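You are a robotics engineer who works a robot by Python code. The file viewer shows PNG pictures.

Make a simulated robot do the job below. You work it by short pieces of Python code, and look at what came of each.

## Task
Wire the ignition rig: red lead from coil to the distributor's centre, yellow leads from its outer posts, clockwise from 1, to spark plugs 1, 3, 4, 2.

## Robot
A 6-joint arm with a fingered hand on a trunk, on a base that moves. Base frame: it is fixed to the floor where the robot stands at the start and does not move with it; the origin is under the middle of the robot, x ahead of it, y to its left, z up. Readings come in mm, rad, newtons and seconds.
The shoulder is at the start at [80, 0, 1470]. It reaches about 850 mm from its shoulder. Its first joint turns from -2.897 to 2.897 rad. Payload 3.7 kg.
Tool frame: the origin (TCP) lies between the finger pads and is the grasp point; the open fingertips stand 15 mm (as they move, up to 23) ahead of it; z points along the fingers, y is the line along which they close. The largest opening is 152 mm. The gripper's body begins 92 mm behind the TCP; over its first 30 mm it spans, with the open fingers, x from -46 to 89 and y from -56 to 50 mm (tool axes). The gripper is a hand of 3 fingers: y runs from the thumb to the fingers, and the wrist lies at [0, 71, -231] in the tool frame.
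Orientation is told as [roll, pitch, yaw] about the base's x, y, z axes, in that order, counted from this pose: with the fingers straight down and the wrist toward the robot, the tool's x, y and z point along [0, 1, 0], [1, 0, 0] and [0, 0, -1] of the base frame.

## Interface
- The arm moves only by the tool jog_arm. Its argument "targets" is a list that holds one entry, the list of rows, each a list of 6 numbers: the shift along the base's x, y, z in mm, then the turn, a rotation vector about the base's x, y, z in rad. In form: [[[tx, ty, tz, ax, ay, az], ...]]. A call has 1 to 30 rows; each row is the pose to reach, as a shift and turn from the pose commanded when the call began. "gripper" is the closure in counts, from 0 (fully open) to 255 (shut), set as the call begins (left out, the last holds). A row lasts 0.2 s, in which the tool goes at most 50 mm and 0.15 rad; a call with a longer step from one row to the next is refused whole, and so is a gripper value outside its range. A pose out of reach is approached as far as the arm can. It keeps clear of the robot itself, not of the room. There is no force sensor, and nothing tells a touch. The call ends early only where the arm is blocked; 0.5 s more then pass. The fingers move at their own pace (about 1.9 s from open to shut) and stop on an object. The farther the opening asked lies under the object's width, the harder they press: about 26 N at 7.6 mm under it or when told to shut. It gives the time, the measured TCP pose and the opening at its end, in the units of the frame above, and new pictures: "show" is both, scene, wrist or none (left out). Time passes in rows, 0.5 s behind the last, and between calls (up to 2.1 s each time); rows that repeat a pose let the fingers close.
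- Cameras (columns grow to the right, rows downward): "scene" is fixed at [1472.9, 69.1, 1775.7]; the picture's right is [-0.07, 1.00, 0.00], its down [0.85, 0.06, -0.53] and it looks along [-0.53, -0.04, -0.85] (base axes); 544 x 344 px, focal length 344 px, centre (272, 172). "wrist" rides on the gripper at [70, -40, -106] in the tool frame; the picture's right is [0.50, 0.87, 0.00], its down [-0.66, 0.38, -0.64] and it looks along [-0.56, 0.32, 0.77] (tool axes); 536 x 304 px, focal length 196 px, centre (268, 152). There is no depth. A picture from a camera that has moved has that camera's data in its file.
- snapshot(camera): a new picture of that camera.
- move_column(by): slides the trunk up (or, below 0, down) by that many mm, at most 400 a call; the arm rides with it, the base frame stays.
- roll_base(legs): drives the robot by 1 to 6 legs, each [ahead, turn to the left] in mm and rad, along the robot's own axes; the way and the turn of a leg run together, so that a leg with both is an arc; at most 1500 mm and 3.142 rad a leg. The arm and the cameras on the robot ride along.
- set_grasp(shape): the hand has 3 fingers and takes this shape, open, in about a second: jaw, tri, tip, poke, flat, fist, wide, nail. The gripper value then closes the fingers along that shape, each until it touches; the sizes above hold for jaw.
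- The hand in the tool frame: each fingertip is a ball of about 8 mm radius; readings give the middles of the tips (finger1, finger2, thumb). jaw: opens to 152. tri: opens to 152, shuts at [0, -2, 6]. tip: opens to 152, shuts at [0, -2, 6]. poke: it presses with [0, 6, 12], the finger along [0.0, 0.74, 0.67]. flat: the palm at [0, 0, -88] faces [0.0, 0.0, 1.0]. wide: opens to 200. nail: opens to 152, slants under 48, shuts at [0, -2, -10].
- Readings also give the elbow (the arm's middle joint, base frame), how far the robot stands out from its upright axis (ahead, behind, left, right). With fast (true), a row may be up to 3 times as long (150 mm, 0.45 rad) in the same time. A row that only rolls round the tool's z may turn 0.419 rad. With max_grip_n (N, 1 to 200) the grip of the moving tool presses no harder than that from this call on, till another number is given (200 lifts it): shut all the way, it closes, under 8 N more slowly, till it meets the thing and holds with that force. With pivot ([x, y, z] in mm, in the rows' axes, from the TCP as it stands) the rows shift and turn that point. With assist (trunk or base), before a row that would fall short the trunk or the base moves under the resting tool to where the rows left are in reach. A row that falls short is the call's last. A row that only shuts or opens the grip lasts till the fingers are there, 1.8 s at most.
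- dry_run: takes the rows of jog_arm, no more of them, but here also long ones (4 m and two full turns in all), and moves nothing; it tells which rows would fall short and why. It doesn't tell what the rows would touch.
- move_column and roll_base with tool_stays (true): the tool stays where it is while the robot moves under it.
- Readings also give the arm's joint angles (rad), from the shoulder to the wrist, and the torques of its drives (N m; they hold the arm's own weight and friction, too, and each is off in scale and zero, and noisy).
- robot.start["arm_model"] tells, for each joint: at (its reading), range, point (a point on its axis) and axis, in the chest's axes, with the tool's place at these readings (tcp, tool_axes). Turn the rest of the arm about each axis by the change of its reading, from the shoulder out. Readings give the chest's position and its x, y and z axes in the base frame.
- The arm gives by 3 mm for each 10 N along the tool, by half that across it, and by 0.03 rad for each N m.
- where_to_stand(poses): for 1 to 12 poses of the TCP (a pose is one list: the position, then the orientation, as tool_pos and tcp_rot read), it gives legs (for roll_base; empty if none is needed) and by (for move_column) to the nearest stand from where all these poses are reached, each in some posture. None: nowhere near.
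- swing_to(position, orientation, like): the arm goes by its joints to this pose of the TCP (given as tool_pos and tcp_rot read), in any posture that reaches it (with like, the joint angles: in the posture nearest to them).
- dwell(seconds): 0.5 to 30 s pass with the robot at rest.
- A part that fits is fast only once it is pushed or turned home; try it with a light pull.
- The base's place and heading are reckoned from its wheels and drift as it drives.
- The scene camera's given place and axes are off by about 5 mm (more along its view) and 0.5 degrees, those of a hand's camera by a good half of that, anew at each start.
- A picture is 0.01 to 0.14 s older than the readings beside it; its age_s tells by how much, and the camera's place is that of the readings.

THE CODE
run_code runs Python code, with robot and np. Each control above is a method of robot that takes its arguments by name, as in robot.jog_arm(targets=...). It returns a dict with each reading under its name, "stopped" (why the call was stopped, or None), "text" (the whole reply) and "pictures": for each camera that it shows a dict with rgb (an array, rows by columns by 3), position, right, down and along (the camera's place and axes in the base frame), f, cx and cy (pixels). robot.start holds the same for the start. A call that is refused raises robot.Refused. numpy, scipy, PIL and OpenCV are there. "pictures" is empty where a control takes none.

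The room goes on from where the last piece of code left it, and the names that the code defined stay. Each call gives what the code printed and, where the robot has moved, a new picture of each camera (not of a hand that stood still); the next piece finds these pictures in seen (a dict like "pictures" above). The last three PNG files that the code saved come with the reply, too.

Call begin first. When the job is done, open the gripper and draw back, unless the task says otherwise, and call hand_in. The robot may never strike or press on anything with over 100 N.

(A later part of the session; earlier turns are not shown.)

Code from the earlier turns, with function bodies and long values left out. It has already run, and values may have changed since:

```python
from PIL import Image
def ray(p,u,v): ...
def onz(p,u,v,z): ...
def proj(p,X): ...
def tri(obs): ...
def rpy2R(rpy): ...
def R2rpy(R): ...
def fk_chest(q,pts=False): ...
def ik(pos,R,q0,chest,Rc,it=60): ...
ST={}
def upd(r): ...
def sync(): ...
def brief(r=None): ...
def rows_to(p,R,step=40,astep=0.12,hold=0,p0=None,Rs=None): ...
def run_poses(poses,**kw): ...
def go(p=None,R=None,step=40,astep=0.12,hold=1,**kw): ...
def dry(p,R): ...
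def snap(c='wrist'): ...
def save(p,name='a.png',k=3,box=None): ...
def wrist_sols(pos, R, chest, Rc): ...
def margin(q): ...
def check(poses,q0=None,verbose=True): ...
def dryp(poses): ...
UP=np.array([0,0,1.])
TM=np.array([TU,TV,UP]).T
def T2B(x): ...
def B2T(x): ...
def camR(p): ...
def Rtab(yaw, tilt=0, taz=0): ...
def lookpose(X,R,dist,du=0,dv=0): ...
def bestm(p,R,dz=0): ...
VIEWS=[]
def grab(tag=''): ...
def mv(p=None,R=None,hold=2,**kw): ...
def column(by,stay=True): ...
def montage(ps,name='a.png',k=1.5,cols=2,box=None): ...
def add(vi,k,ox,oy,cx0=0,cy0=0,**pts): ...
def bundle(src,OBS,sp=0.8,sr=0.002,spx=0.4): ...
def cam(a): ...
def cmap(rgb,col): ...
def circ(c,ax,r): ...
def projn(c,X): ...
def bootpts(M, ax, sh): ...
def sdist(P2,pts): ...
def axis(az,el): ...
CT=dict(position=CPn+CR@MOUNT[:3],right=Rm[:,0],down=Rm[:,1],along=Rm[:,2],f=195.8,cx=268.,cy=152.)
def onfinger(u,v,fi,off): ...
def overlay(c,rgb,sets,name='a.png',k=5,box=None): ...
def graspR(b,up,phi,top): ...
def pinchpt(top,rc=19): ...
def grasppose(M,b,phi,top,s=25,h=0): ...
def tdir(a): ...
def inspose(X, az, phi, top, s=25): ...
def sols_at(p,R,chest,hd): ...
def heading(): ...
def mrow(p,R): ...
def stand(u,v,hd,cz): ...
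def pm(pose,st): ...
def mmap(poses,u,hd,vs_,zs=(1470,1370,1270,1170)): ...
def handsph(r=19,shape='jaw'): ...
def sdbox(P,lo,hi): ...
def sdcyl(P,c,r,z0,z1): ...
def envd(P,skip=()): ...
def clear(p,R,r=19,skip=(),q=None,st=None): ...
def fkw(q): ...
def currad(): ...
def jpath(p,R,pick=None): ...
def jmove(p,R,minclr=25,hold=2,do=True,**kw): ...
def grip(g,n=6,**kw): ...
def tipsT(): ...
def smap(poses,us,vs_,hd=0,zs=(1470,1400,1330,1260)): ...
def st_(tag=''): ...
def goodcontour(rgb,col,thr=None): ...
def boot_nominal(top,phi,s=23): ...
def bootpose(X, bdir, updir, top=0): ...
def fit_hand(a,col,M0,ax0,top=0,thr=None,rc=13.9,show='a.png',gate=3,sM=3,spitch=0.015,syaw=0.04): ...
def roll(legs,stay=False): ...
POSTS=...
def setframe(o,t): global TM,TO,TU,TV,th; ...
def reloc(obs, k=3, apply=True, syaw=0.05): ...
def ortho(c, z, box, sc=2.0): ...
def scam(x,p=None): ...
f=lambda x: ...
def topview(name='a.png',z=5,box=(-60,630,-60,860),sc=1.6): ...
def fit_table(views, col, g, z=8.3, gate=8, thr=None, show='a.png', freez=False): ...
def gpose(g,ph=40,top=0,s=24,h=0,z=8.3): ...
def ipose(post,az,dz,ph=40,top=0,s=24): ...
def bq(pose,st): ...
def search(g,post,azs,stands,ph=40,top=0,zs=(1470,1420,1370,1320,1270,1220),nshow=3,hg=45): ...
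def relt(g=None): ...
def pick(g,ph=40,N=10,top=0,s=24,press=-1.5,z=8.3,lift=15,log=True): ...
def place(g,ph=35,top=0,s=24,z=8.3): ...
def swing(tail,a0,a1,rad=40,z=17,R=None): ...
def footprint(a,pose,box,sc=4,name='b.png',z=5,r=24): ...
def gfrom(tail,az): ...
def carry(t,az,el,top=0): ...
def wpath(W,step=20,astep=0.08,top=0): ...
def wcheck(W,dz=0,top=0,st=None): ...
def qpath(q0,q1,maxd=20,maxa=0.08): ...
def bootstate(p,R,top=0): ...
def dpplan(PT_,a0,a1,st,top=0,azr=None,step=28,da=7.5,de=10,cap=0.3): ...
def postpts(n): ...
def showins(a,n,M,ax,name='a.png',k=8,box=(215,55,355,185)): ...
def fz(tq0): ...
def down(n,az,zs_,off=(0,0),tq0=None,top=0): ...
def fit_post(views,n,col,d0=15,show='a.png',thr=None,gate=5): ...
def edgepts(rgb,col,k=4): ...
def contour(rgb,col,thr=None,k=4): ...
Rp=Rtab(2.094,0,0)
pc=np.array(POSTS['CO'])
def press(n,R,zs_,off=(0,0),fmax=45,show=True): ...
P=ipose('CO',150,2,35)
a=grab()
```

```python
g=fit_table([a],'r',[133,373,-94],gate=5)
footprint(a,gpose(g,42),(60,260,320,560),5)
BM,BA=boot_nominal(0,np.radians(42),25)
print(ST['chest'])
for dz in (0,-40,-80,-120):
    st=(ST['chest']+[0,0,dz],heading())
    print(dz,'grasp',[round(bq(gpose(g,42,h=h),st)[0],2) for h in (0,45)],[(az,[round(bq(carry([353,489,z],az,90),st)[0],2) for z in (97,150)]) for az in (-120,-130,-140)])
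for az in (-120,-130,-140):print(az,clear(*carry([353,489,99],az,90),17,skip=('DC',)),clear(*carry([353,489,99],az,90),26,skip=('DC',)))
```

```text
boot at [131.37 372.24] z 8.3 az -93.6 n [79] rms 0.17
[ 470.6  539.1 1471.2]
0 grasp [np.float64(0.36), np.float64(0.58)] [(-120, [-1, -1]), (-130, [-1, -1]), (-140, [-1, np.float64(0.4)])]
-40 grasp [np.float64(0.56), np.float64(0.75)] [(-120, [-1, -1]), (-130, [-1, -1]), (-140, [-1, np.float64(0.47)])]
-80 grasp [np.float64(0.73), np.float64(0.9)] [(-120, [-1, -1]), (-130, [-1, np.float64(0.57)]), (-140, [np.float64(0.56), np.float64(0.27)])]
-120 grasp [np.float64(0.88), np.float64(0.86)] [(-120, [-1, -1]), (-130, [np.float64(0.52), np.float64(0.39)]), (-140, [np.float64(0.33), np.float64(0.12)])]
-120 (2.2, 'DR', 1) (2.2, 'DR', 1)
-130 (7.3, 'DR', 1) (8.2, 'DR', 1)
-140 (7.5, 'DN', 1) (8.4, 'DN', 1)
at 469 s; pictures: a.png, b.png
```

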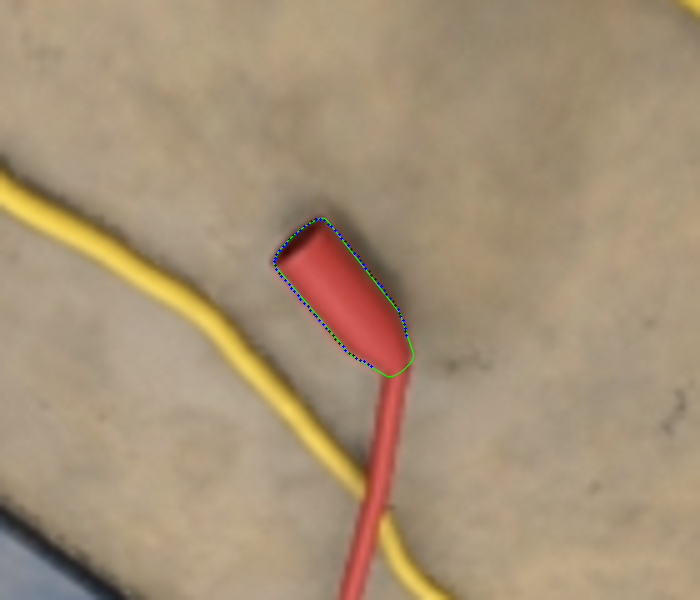

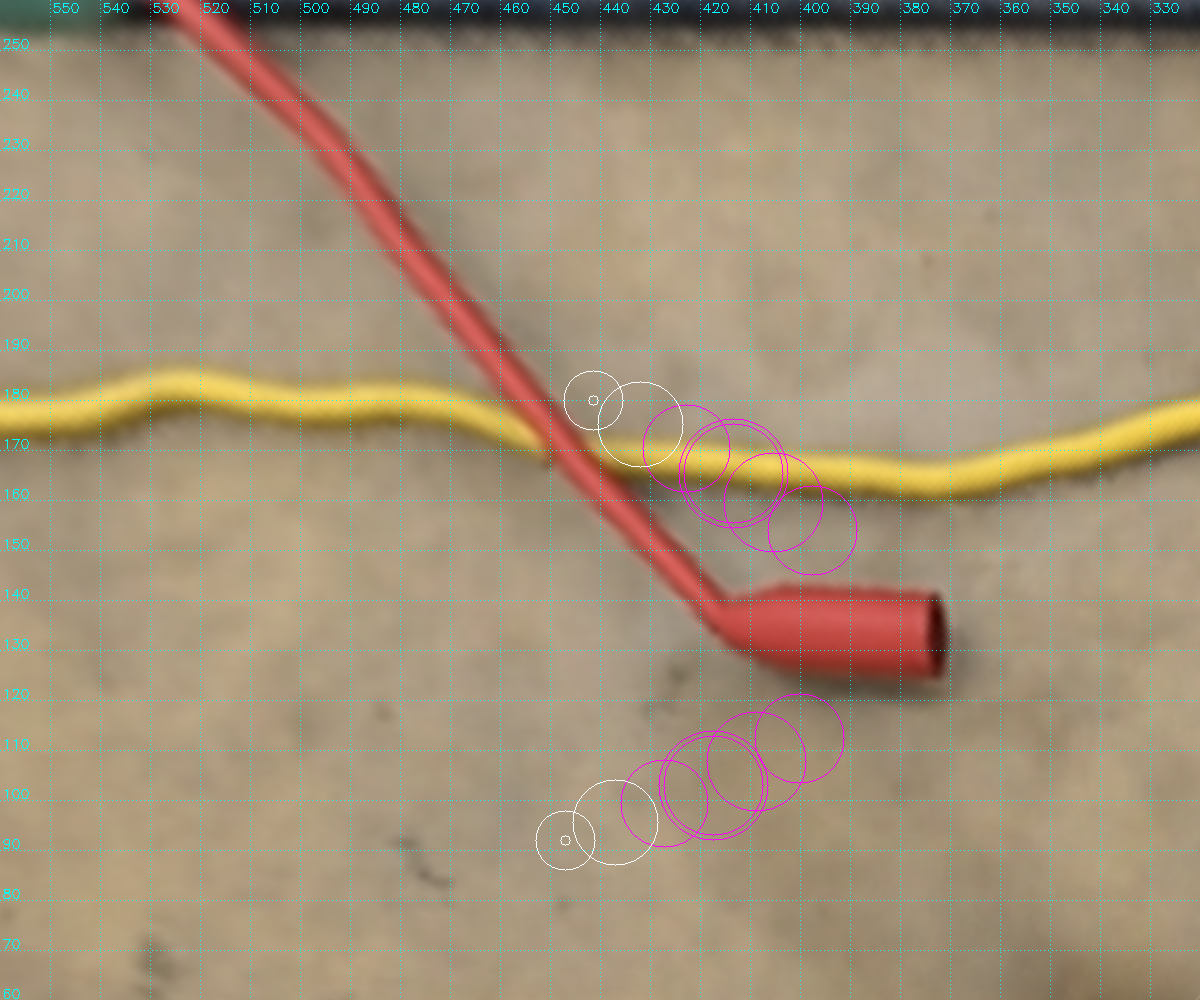

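```python
Rq=Rtab(1.75,0,0);print(bestm(T2B([140,345,15.5]),Rq),bestm(T2B([185,345,15.5]),Rq))
column(-90)
mv(T2B([138,346,55]),Rq,gripper=245,hold=9,step=15)
mv(T2B([138,346,15.5]),Rq,hold=0,step=8)
mv(T2B([188,350,15.5]),Rq,hold=1,step=5)
mv(T2B([182,350,18]),Rq,hold=0,step=6)
mv(T2B([150,360,110]),Rq,hold=0,step=20);grip(0,8);a=grab()
g=fit_table([a],'r',g,gate=10)
footprint(a,gpose(g,38),(60,260,320,560),5)
```

```text
(-1, None) (-1, None)
boot at [136.69 371.88] z 8.3 az -93.2 n [86] rms 0.23
at 485 s; pictures: scene, wrist, a.png, b.png
```

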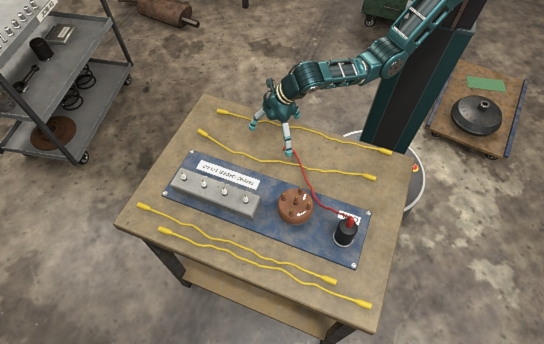

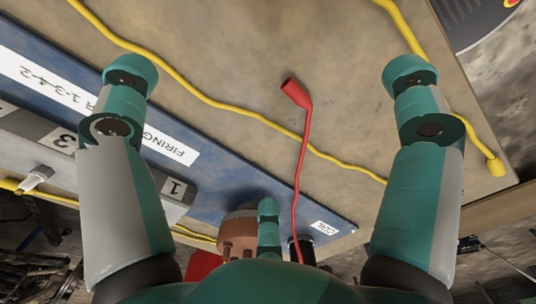

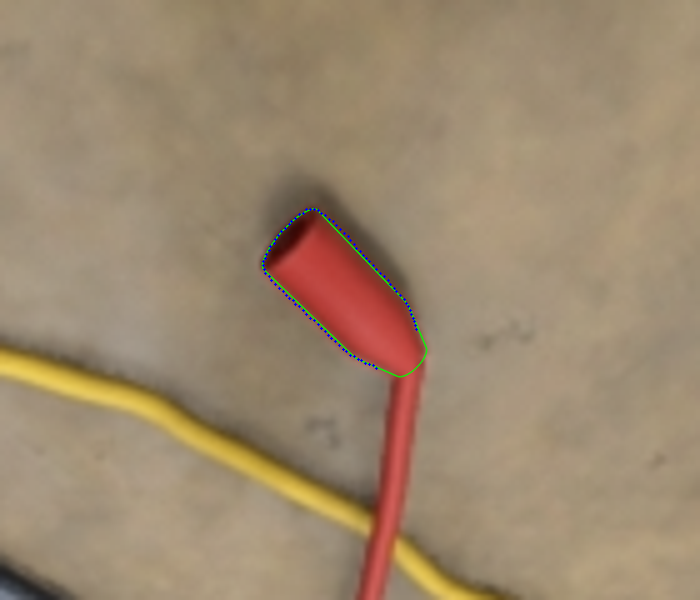

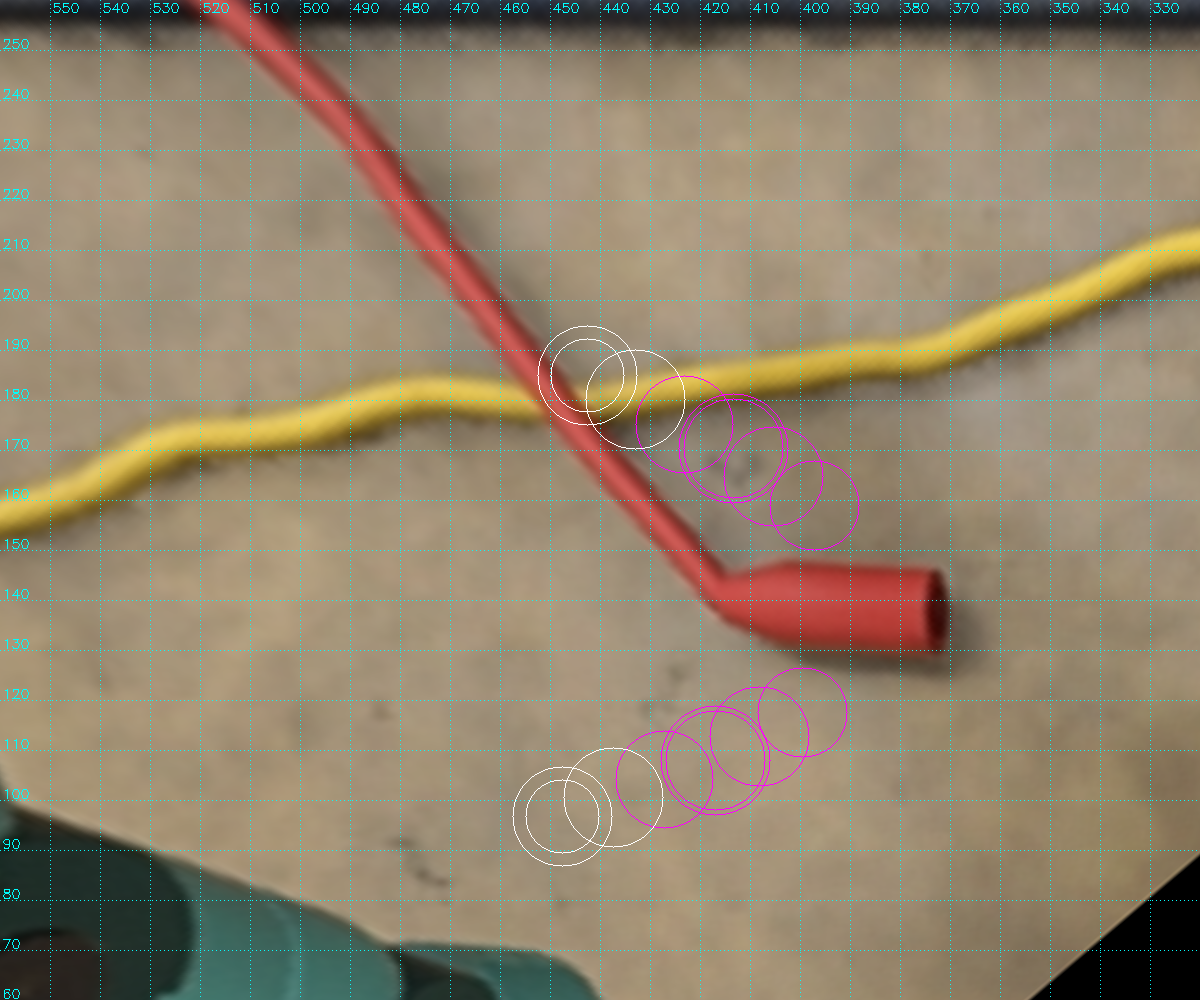

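```python
column(-25)
stc=(ST['chest'],heading())
Wc=dpplan([[137,372,30],[160,375,80],[230,385,140],[320,430,165],[353,489,150]],(-93,0),(-134,90),stc,step=22)
grip(150,3)
jmove(*gpose(g,42,h=70),hold=0,minclr=20)
mv(*gpose(g,42,h=24),gripper=165,hold=4,step=12);b=grab()
g=fit_table([b],'r',g)
L=list(pick(g,42,8,lift=20))
BM,BA=fit_hand(L[0],'r',*boot_nominal(0,np.radians(42),25),show=None,rc=17)
BM,BA=fit_hand(L[1],'r',BM,BA,show='b.png',spitch=0.05,rc=17)
```

```text
min margin 0.37 az [-93.0, -94.0, -94.0, -94.0, -94.0, -94.0, -94.0, -102.0, -109.0, -116.0, -124.0, -132.0, -132.0, -132.0, -132.0, -132.0, -132.0, -134.0] el [0.0, 0.0, 0.0, 0.0, 10.0, 20.0, 30.0, 40.0, 50.0, 60.0, 70.0, 80.0, 90.0, 90.0, 90.0, 90.0, 90.0, 90.0] clear (20.6, 'table')
jpath 36 clear (60.5, 'table', 12) box [138. 335.  88.] [279. 395. 178.] q [ 0.57  0.21  0.    1.71 -0.06 -1.21  1.88]
boot at [138.18 373.71] z 8.3 az -93.4 n [111] rms 0.12
3 cmd-meas [ 0.19 -1.08  0.51] gap 33.4 tipsT [[138.5, 376.8, 34.5], [117.5, 402.8, 7.0], [161.5, 400.0, 7.1]] tool [[21.3, 11.7, 6.5], [-22.0, 13.0, 6.3], [0.0, -25.2, 6.6]] tq [-0.03, 6.47, -0.34, 3.34, 0.0, 0.48, -0.09]
211 cmd-meas [ 0.53 -1.19  0.41] gap 24.4 tipsT [[138.4, 385.0, 25.9], [124.2, 401.7, 8.5], [155.1, 400.2, 8.2]] tool [[12.8, 7.2, 4.3], [-15.2, 8.7, 4.0], [-0.2, -18.4, 4.1]] tq [-0.5, 7.38, -0.32, 3.68, -0.16, 0.42, -0.05]
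shut cmd-meas [ 0.13  0.78 -0.79] gap 21.0 tipsT [[139.3, 388.5, 23.2], [125.7, 398.0, 7.9], [154.3, 396.5, 7.9]] tool [[8.1, 4.3, 1.8], [-13.8, 8.1, 5.5], [0.2, -16.9, 5.4]] tq [-0.03, 5.76, -0.16, 2.89, -0.05, 0.14, 0.09]
up cmd-meas [-0.14 -1.71  1.71] gap 20.7 tipsT [[139.6, 387.7, 43.3], [125.9, 400.5, 26.9], [154.8, 398.1, 25.9]] tool [[10.9, 5.6, 3.5], [-13.8, 8.1, 5.5], [0.3, -17.2, 6.7]] tq [-0.49, 7.64, -0.3, 3.75, -0.29, 0.63, -0.08]
in hand M [ 8.43  3.31 26.31] ax [-0.59 -0.32 -0.74] chg(lat,up,ax) [-1.35 -0.99 -1.44] yaw,pitch [ 1.33 -0.15] tips dist [16.61 14.71 14.07] s [18.05 27.08 26.75] h [16.55  1.4   1.18] n 46 rms 0.24
in hand M [ 8.63  3.34 26.25] ax [-0.61 -0.33 -0.72] chg(lat,up,ax) [-0.08  0.18 -0.09] yaw,pitch [-0.07 -1.92] tips dist [18.05 14.93 14.21] s [14.21 27.08 25.92] h [17.57  1.59 -0.14] n 51 rms 0.21
at 506 s; pictures: scene, wrist, a.png, b.png
```

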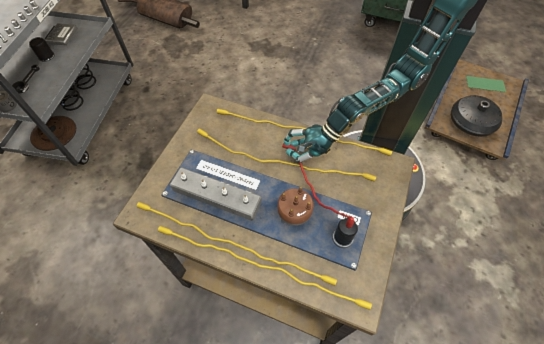

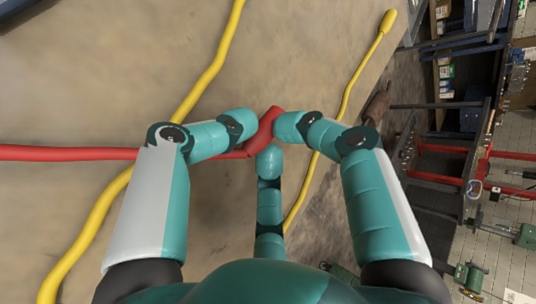

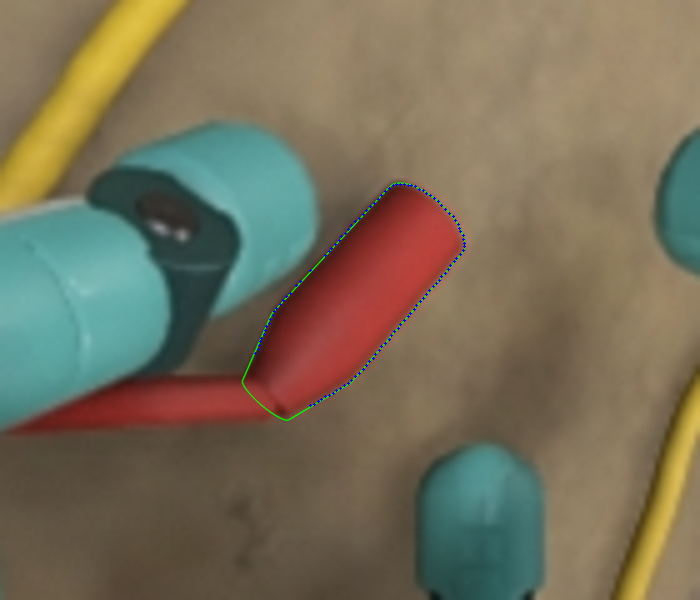

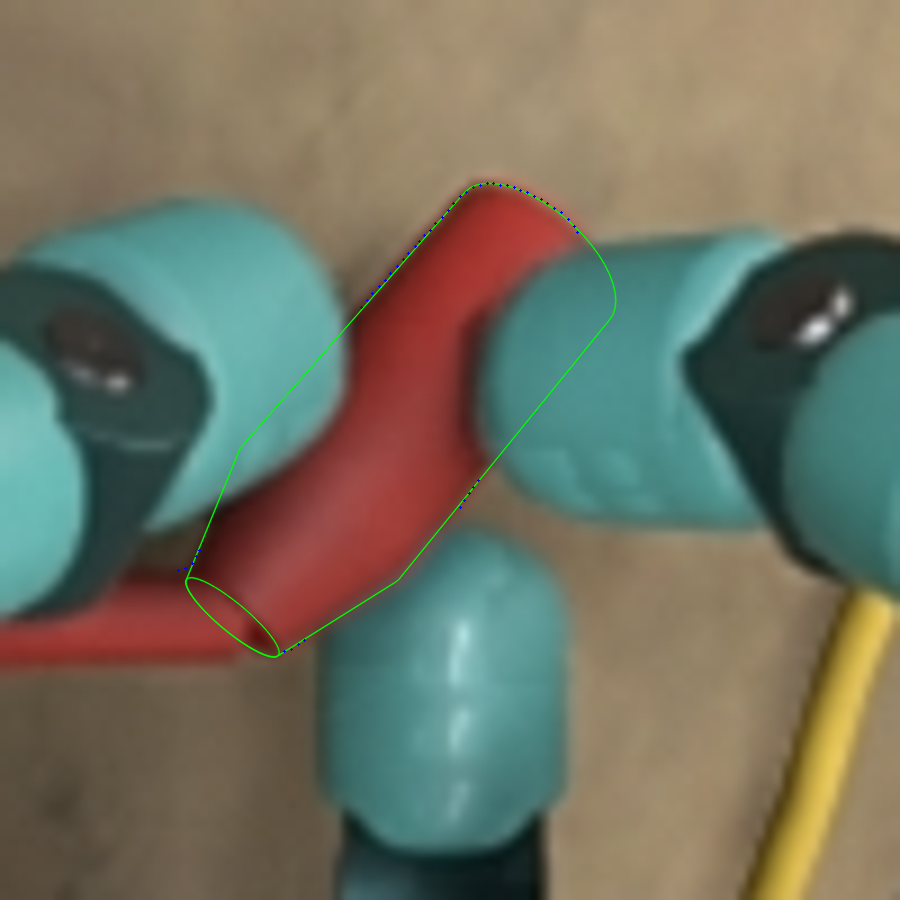

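```python
go(gripper=255,max_grip_n=9,hold=2)
Wc=dpplan([[138,374,30],[165,405,90],[230,470,160],[300,500,175],[353,489,150]],(-93,0),(-134,90),stc,step=22,azr=(-149,-85))
Wc[0,:3]=bootstate(ST['cp'],ST['cR'])[:3]
k=len(Wc)-4
Ps=wpath(Wc[:k+1],step=12,astep=0.07);assert check(Ps) is not None;run_poses(Ps+[Ps[-1]]);brief();a=grab()
fit_hand(a,'r',BM,BA,show='a.png',spitch=0.15,rc=17.5)
save(snap('scene'),'b.png',6,(230,110,420,260));save(a,'c.png')
```

```text
min margin 0.32 az [-93.0, -96.0, -96.0, -96.0, -96.0, -96.0, -96.0, -96.0, -96.0, -96.0, -96.0, -96.0, -96.0, -104.0, -112.0, -119.0, -126.0, -134.0] el [0.0, 0.0, 0.0, 0.0, 0.0, 10.0, 20.0, 20.0, 20.0, 20.0, 20.0, 30.0, 40.0, 50.0, 60.0, 70.0, 80.0, 90.0] clear (22.1, 'table')
ok; min margin 0.32 end [ 0.62  0.86  0.    1.15  0.65 -1.48  2.61]
pos [982.9, 143.1, 1023.9] rot [-0.223, 0.093, 2.977] gap 20.6 q [0.609, 0.848, 0.0, 1.171, 0.639, -1.484, 2.621] stop None
in hand M [ 8.39  5.04 26.09] ax [-0.61 -0.36 -0.71] chg(lat,up,ax) [ 1.59  0.6  -0.3 ] yaw,pitch [-1.92 -0.99] tips dist [17.37 14.24 15.11] s [15.29 26.89 28.1 ] h [17.1   1.88  1.42] n 47 rms 0.18
at 515 s; pictures: scene, wrist, a.png, b.png, c.png
```

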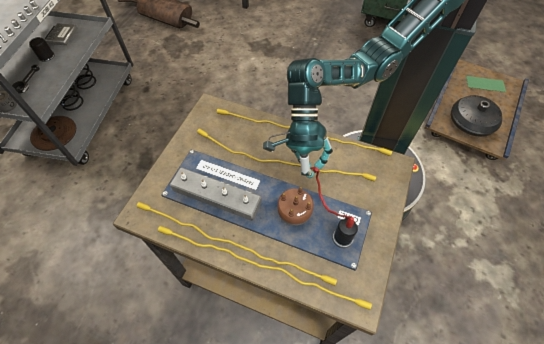

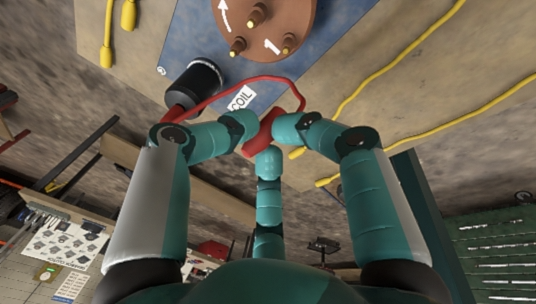

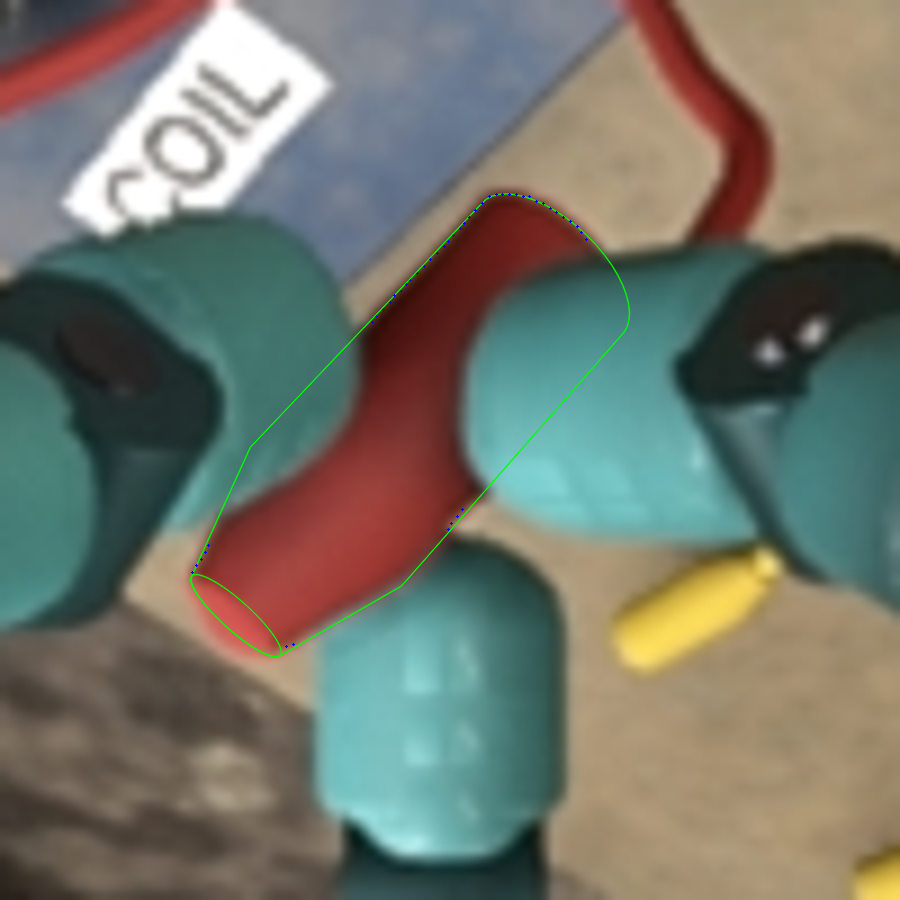

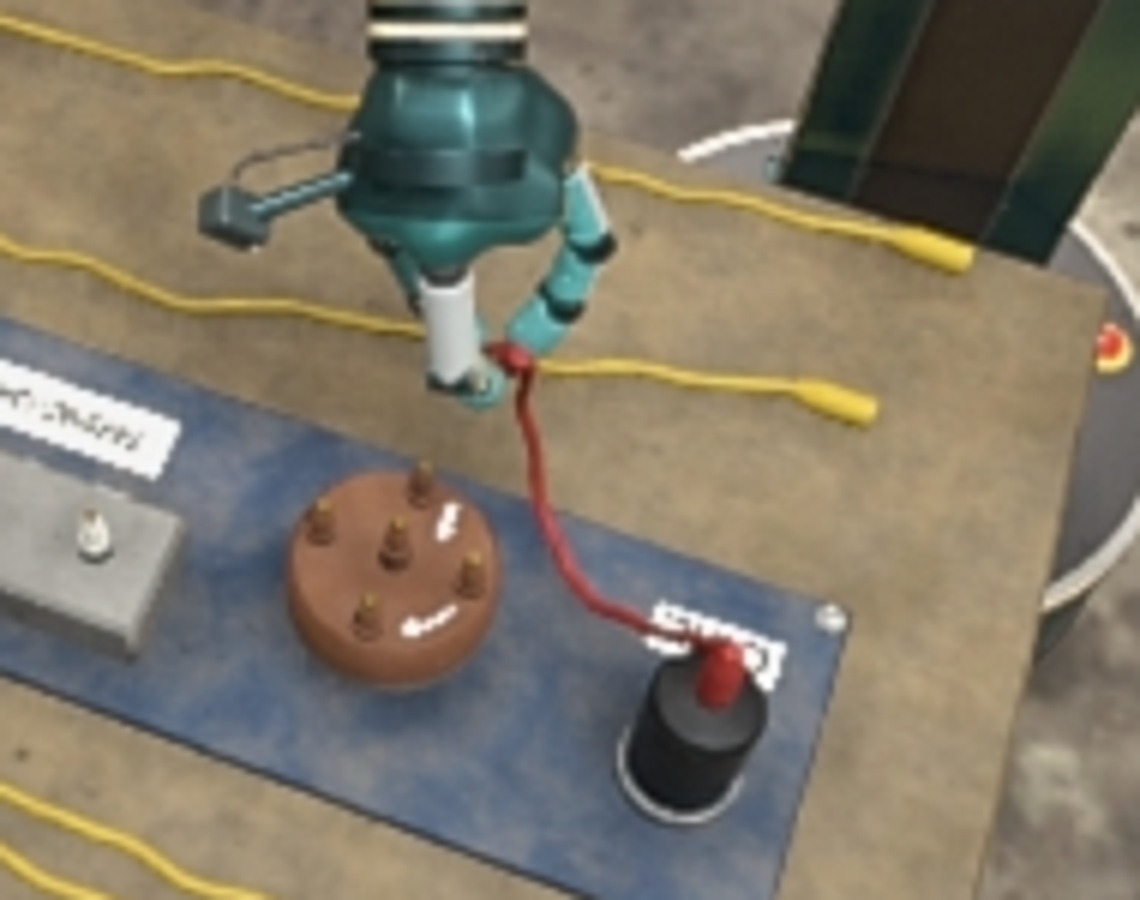

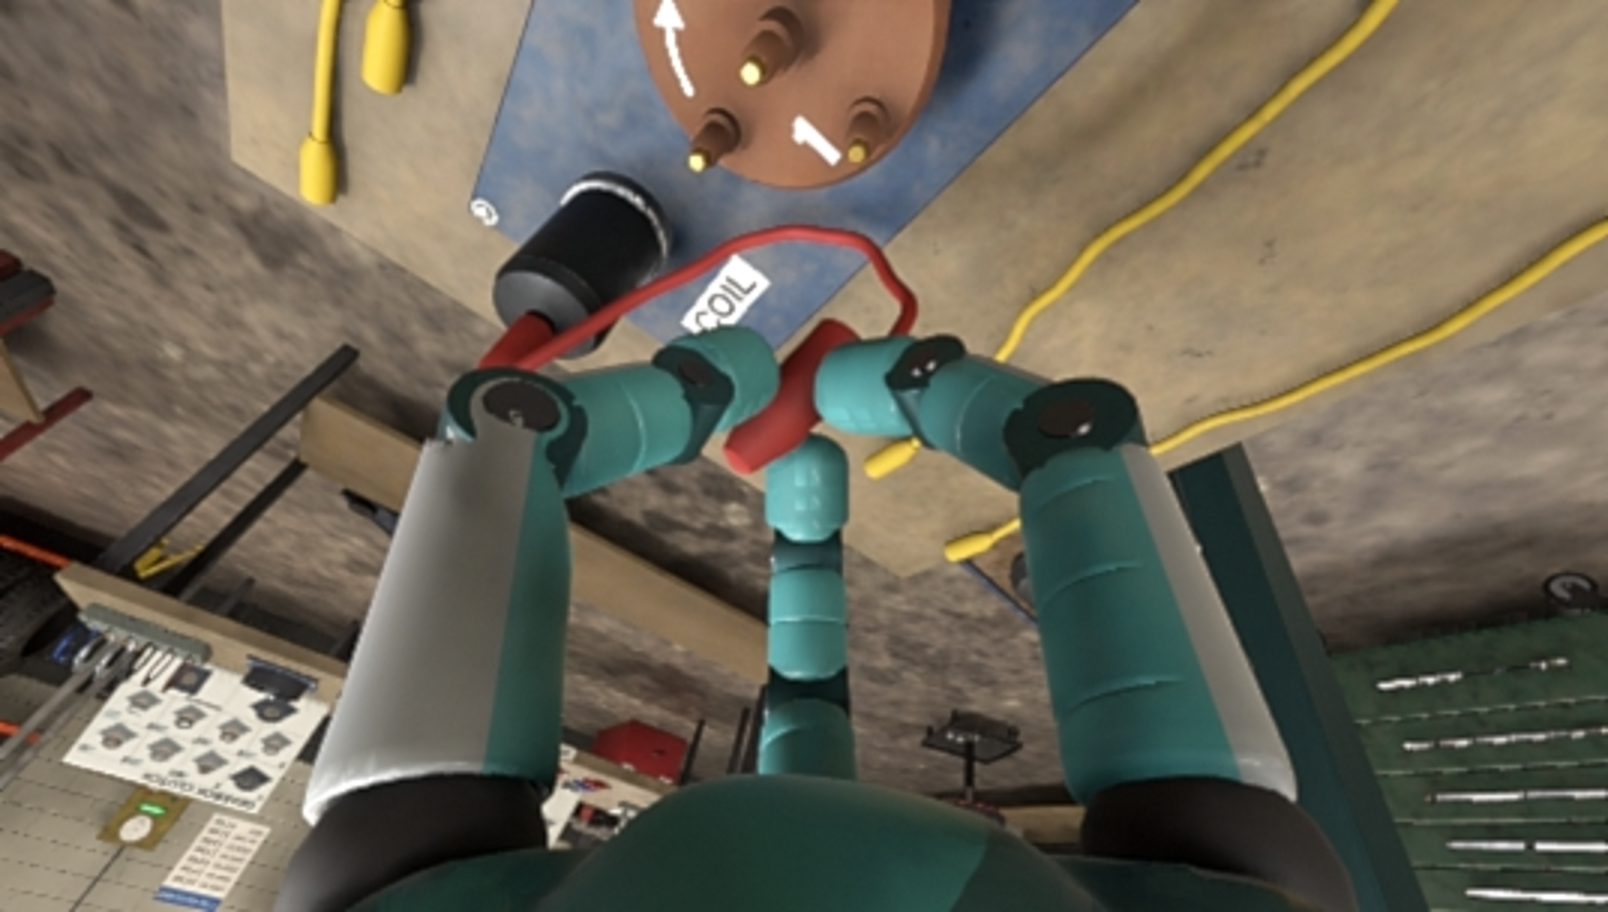

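```python
Ps=wpath(Wc[k:],step=10,astep=0.06);assert check(Ps) is not None;run_poses(Ps)
mv(*carry(np.array(POSTS['DC'])+[0,0,15],-134,90),step=6,hold=2);brief();a=grab()
M1,A1=fit_hand(a,'r',BM,BA,show=None,spitch=0.15,syaw=0.1,rc=17)
showins(a,'DC',M1,A1,box=(215,40,365,185))
save(snap('scene'),'b.png',8,(250,150,400,260))
```

```text
ok; min margin 0.32 end [ 0.74  0.79  0.    0.89  1.07 -1.01  2.66]
pos [1019.8, 109.0, 978.3] rot [-0.71, 0.331, 2.478] gap 17.8 q [0.74, 0.796, 0.0, 0.813, 1.117, -0.97, 2.587] stop None
in hand M [10.2   4.58 26.84] ax [-0.66 -0.34 -0.67] chg(lat,up,ax) [ 0.3   1.01 -1.79] yaw,pitch [ 0.57 -3.87] tips dist [17.83 14.54 14.23] s [17.51 28.86 27.71] h [16.61  1.47  0.38] n 42 rms 0.38
mouth-post [-1.33  0.28 12.35] axis [0.04 0.05 1.  ]
at 519 s; pictures: scene, wrist, a.png, b.png
```

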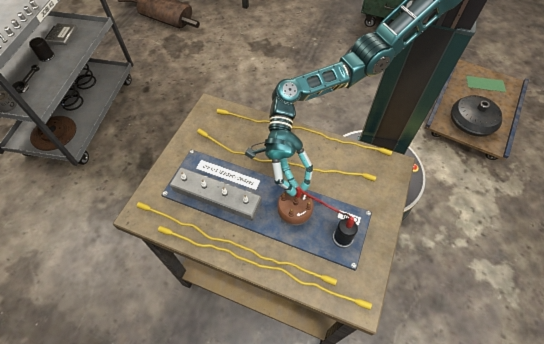

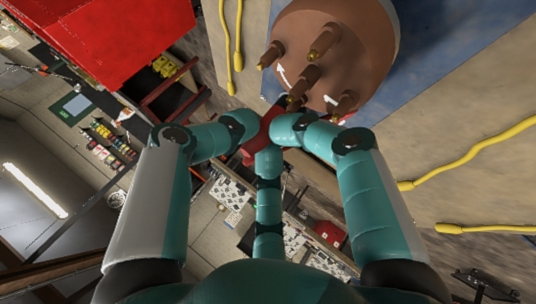

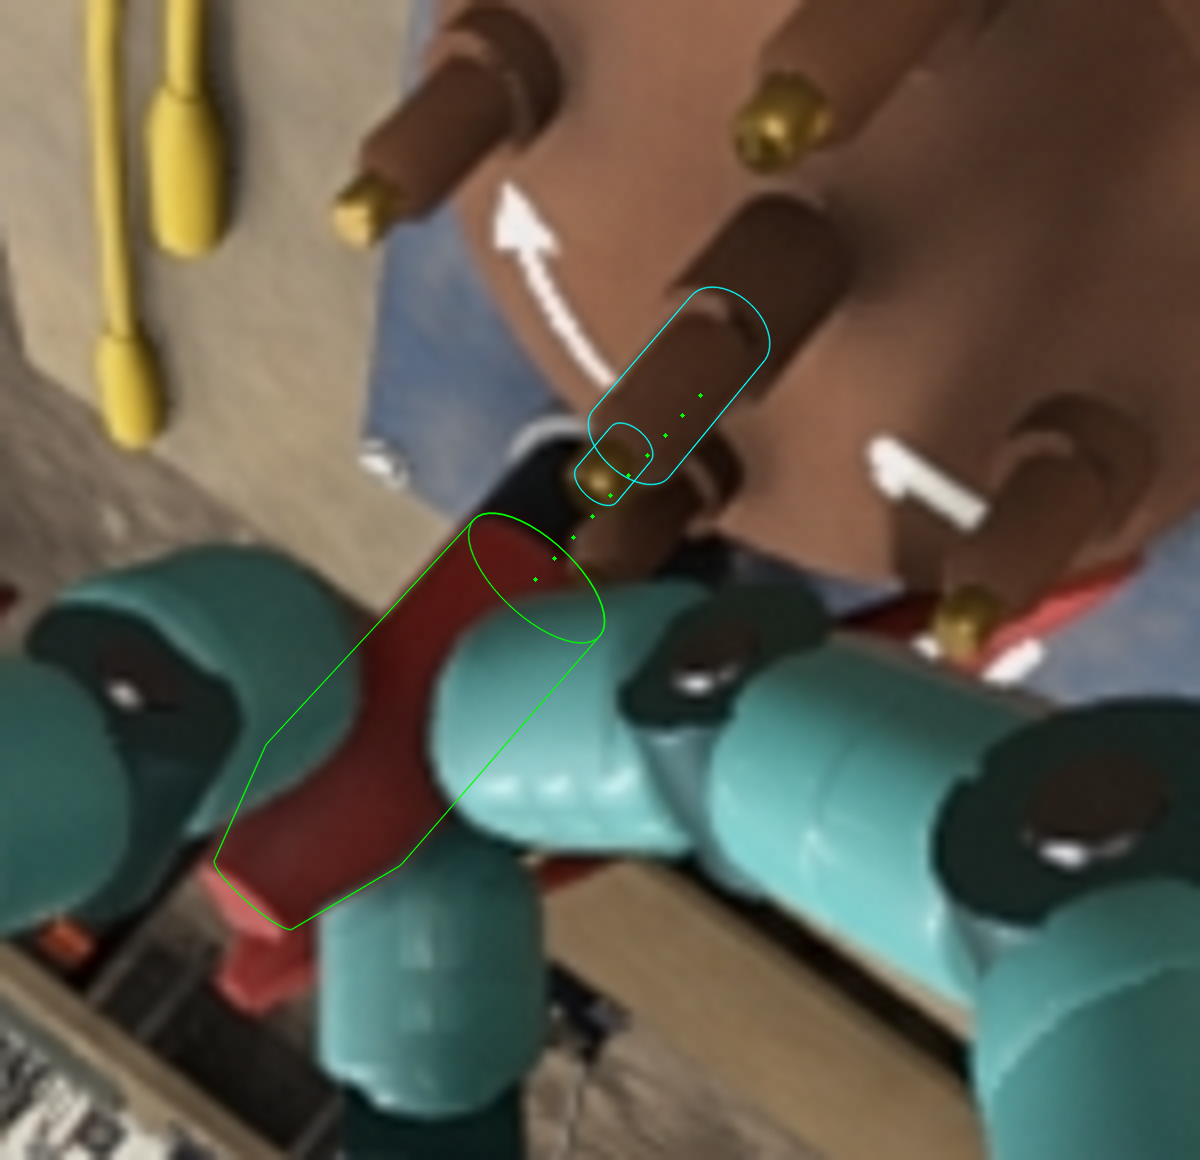

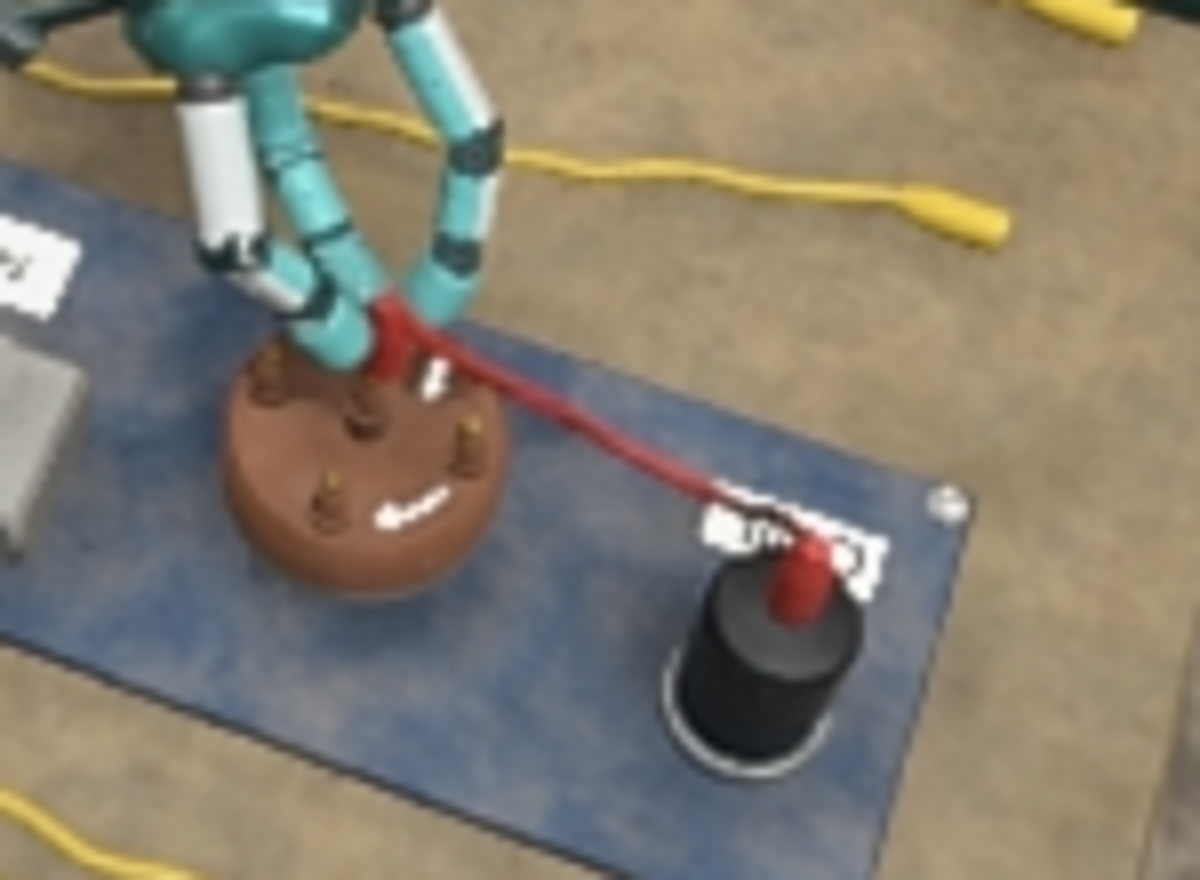

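```python
BM=M1+A1*0.8;BA=(BA+2*A1);BA/=np.linalg.norm(BA)
tq0=down('DC',-134,[5,-2,-8],off=(0.7,0))
```

```text
z 5 err [-0.1  0.4 -2.3] F [0. 0. 0.] tips [[7.2, 4.1, 2.7], [-13.8, 8.1, 5.5], [0.2, -16.4, 6.1]] mouth-post [ 0.51 -0.06  3.44] axis [0. 0. 1.]
z -2 err [-1.3  0.5 -0.5] F [ 0.3  0.1 -0.1] tips [[7.2, 4.1, 2.7], [-13.8, 8.1, 5.5], [0.2, -16.4, 6.1]] mouth-post [-1.17  0.53 -2.75] axis [0.01 0.01 1.  ]
z -8 err [-0.3  0.2  1.3] F [ 0.8 -0.7  1.6] tips [[7.2, 4.1, 2.7], [-13.8, 8.1, 5.5], [0.2, -16.4, 6.1]] mouth-post [ 0.17 -0.65 -6.88] axis [0.01 0.01 1.  ]
at 522 s; pictures: scene, wrist, a.png
```

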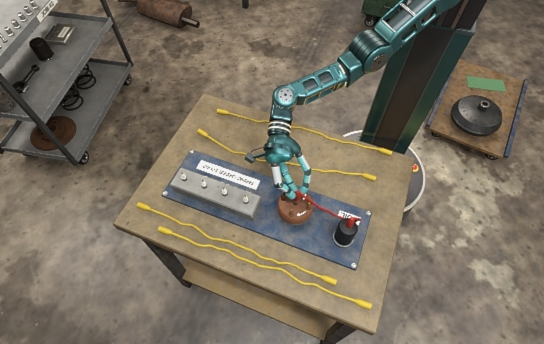

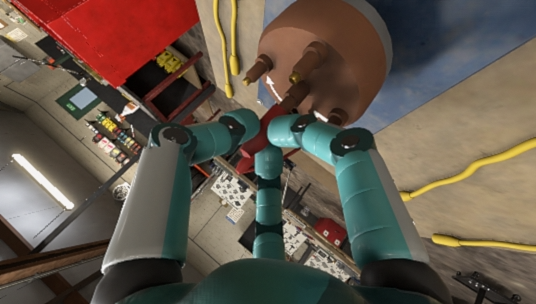

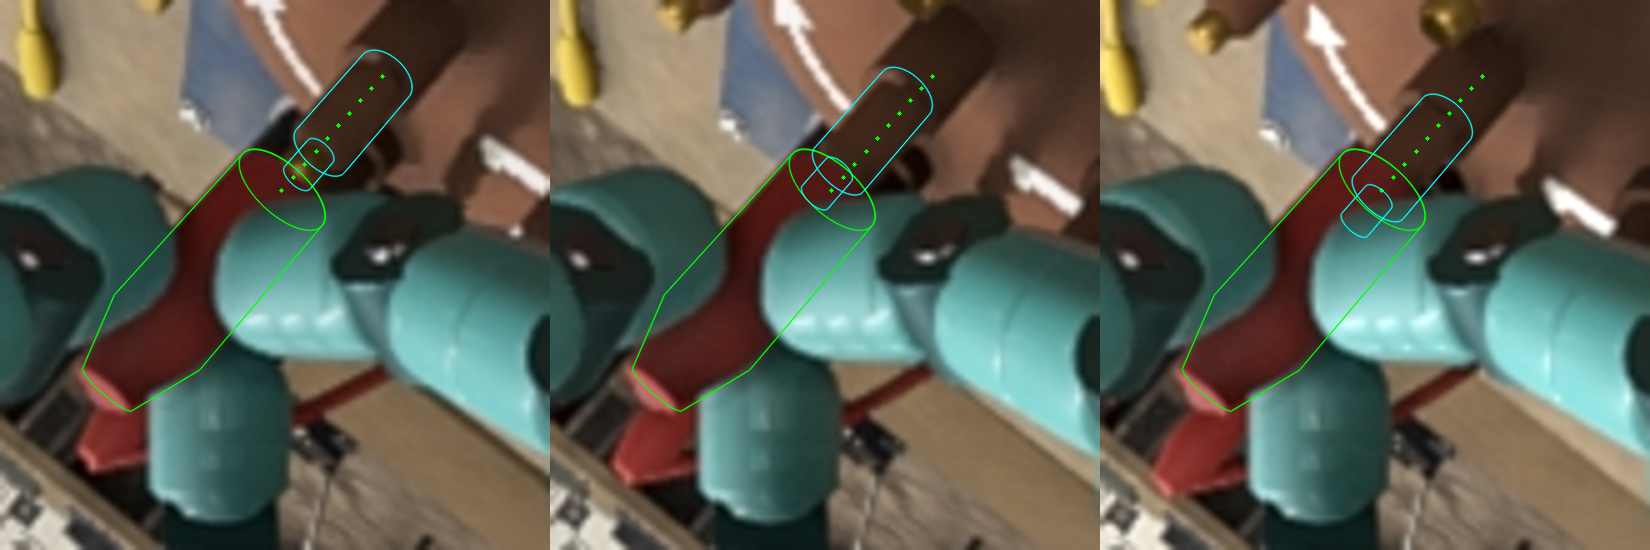

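```python
down('DC',-134,[-12,-16,-20],off=(0.7,0),tq0=tq0)
```

```text
z -12 err [ 0.2  0.1 -0.5] F [-0.9 -0.3  2.4] tips [[3.8, 2.5, 0.3], [-11.6, 7.3, 4.6], [0.4, -14.7, 5.6]] mouth-post [  0.55  -0.27 -11.21] axis [ 0.01 -0.01  1.  ]
z -16 err [-0.7  0.6  3.3] F [-0.3 -0.8  5.5] tips [[2.8, 1.5, 0.3], [-11.6, 7.3, 4.6], [-0.2, -14.6, 5.4]] mouth-post [  0.22  -0.08 -12.25] axis [ 0. -0.  1.]
z -20 err [-0.6 -0.5  2.6] F [-1.2 -1.   6.3] tips [[2.1, 1.3, 0.7], [-11.6, 7.3, 4.6], [-0.3, -11.5, 5.9]] mouth-post [ -0.46  -1.29 -16.89] axis [-0.   -0.01  1.  ]
at 525 s; pictures: scene, wrist, a.png
```

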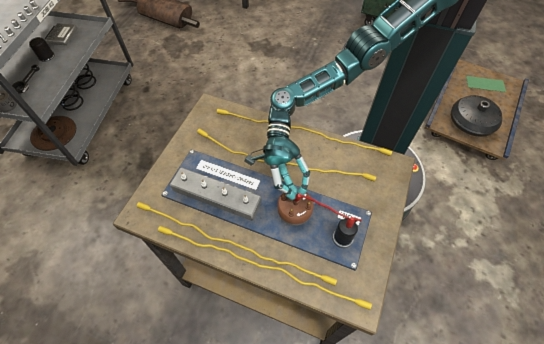

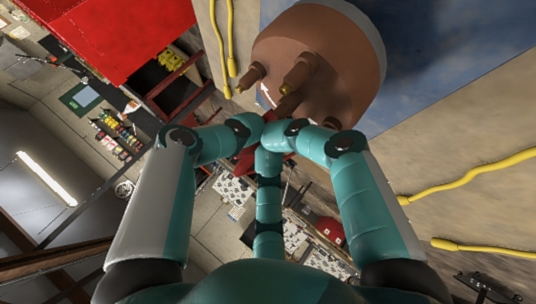

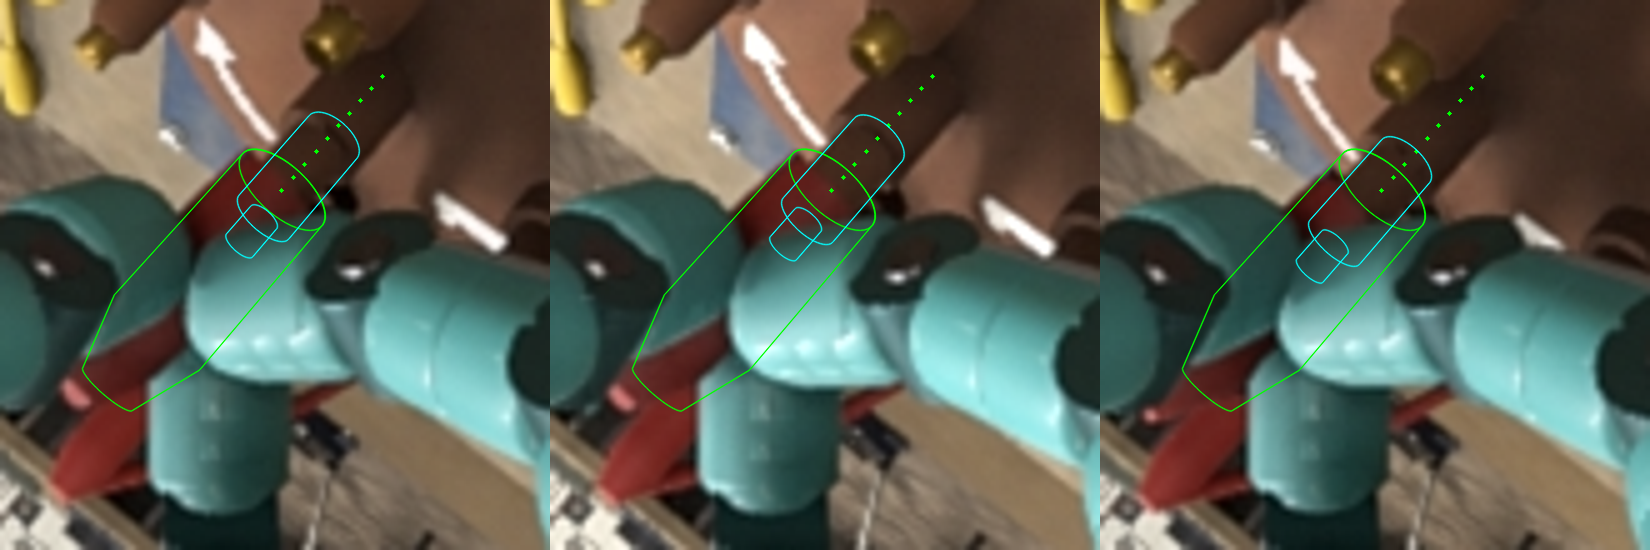

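```python
a=VIEWS[-1];brief();print(tipsT()-POSTS['DC'])
im=overlay(CT,(255*(a['rgb']/255.)**0.6).astype(np.uint8),[],'a.png',9,(210,70,340,190))
sc=snap('scene');save(sc,'b.png',14,(270,165,350,230))
```

```text
pos [1019.3, 106.5, 948.2] rot [-0.76, 0.345, 2.468] gap 13.2 q [0.756, 0.881, 0.0, 0.483, 1.335, -0.911, 2.297] stop None
[[ -9.18  -9.73   6.07]
 [-11.93   4.89  10.26]
 [  4.65  -9.41   8.41]]
at 525 s; pictures: a.png, b.png
```

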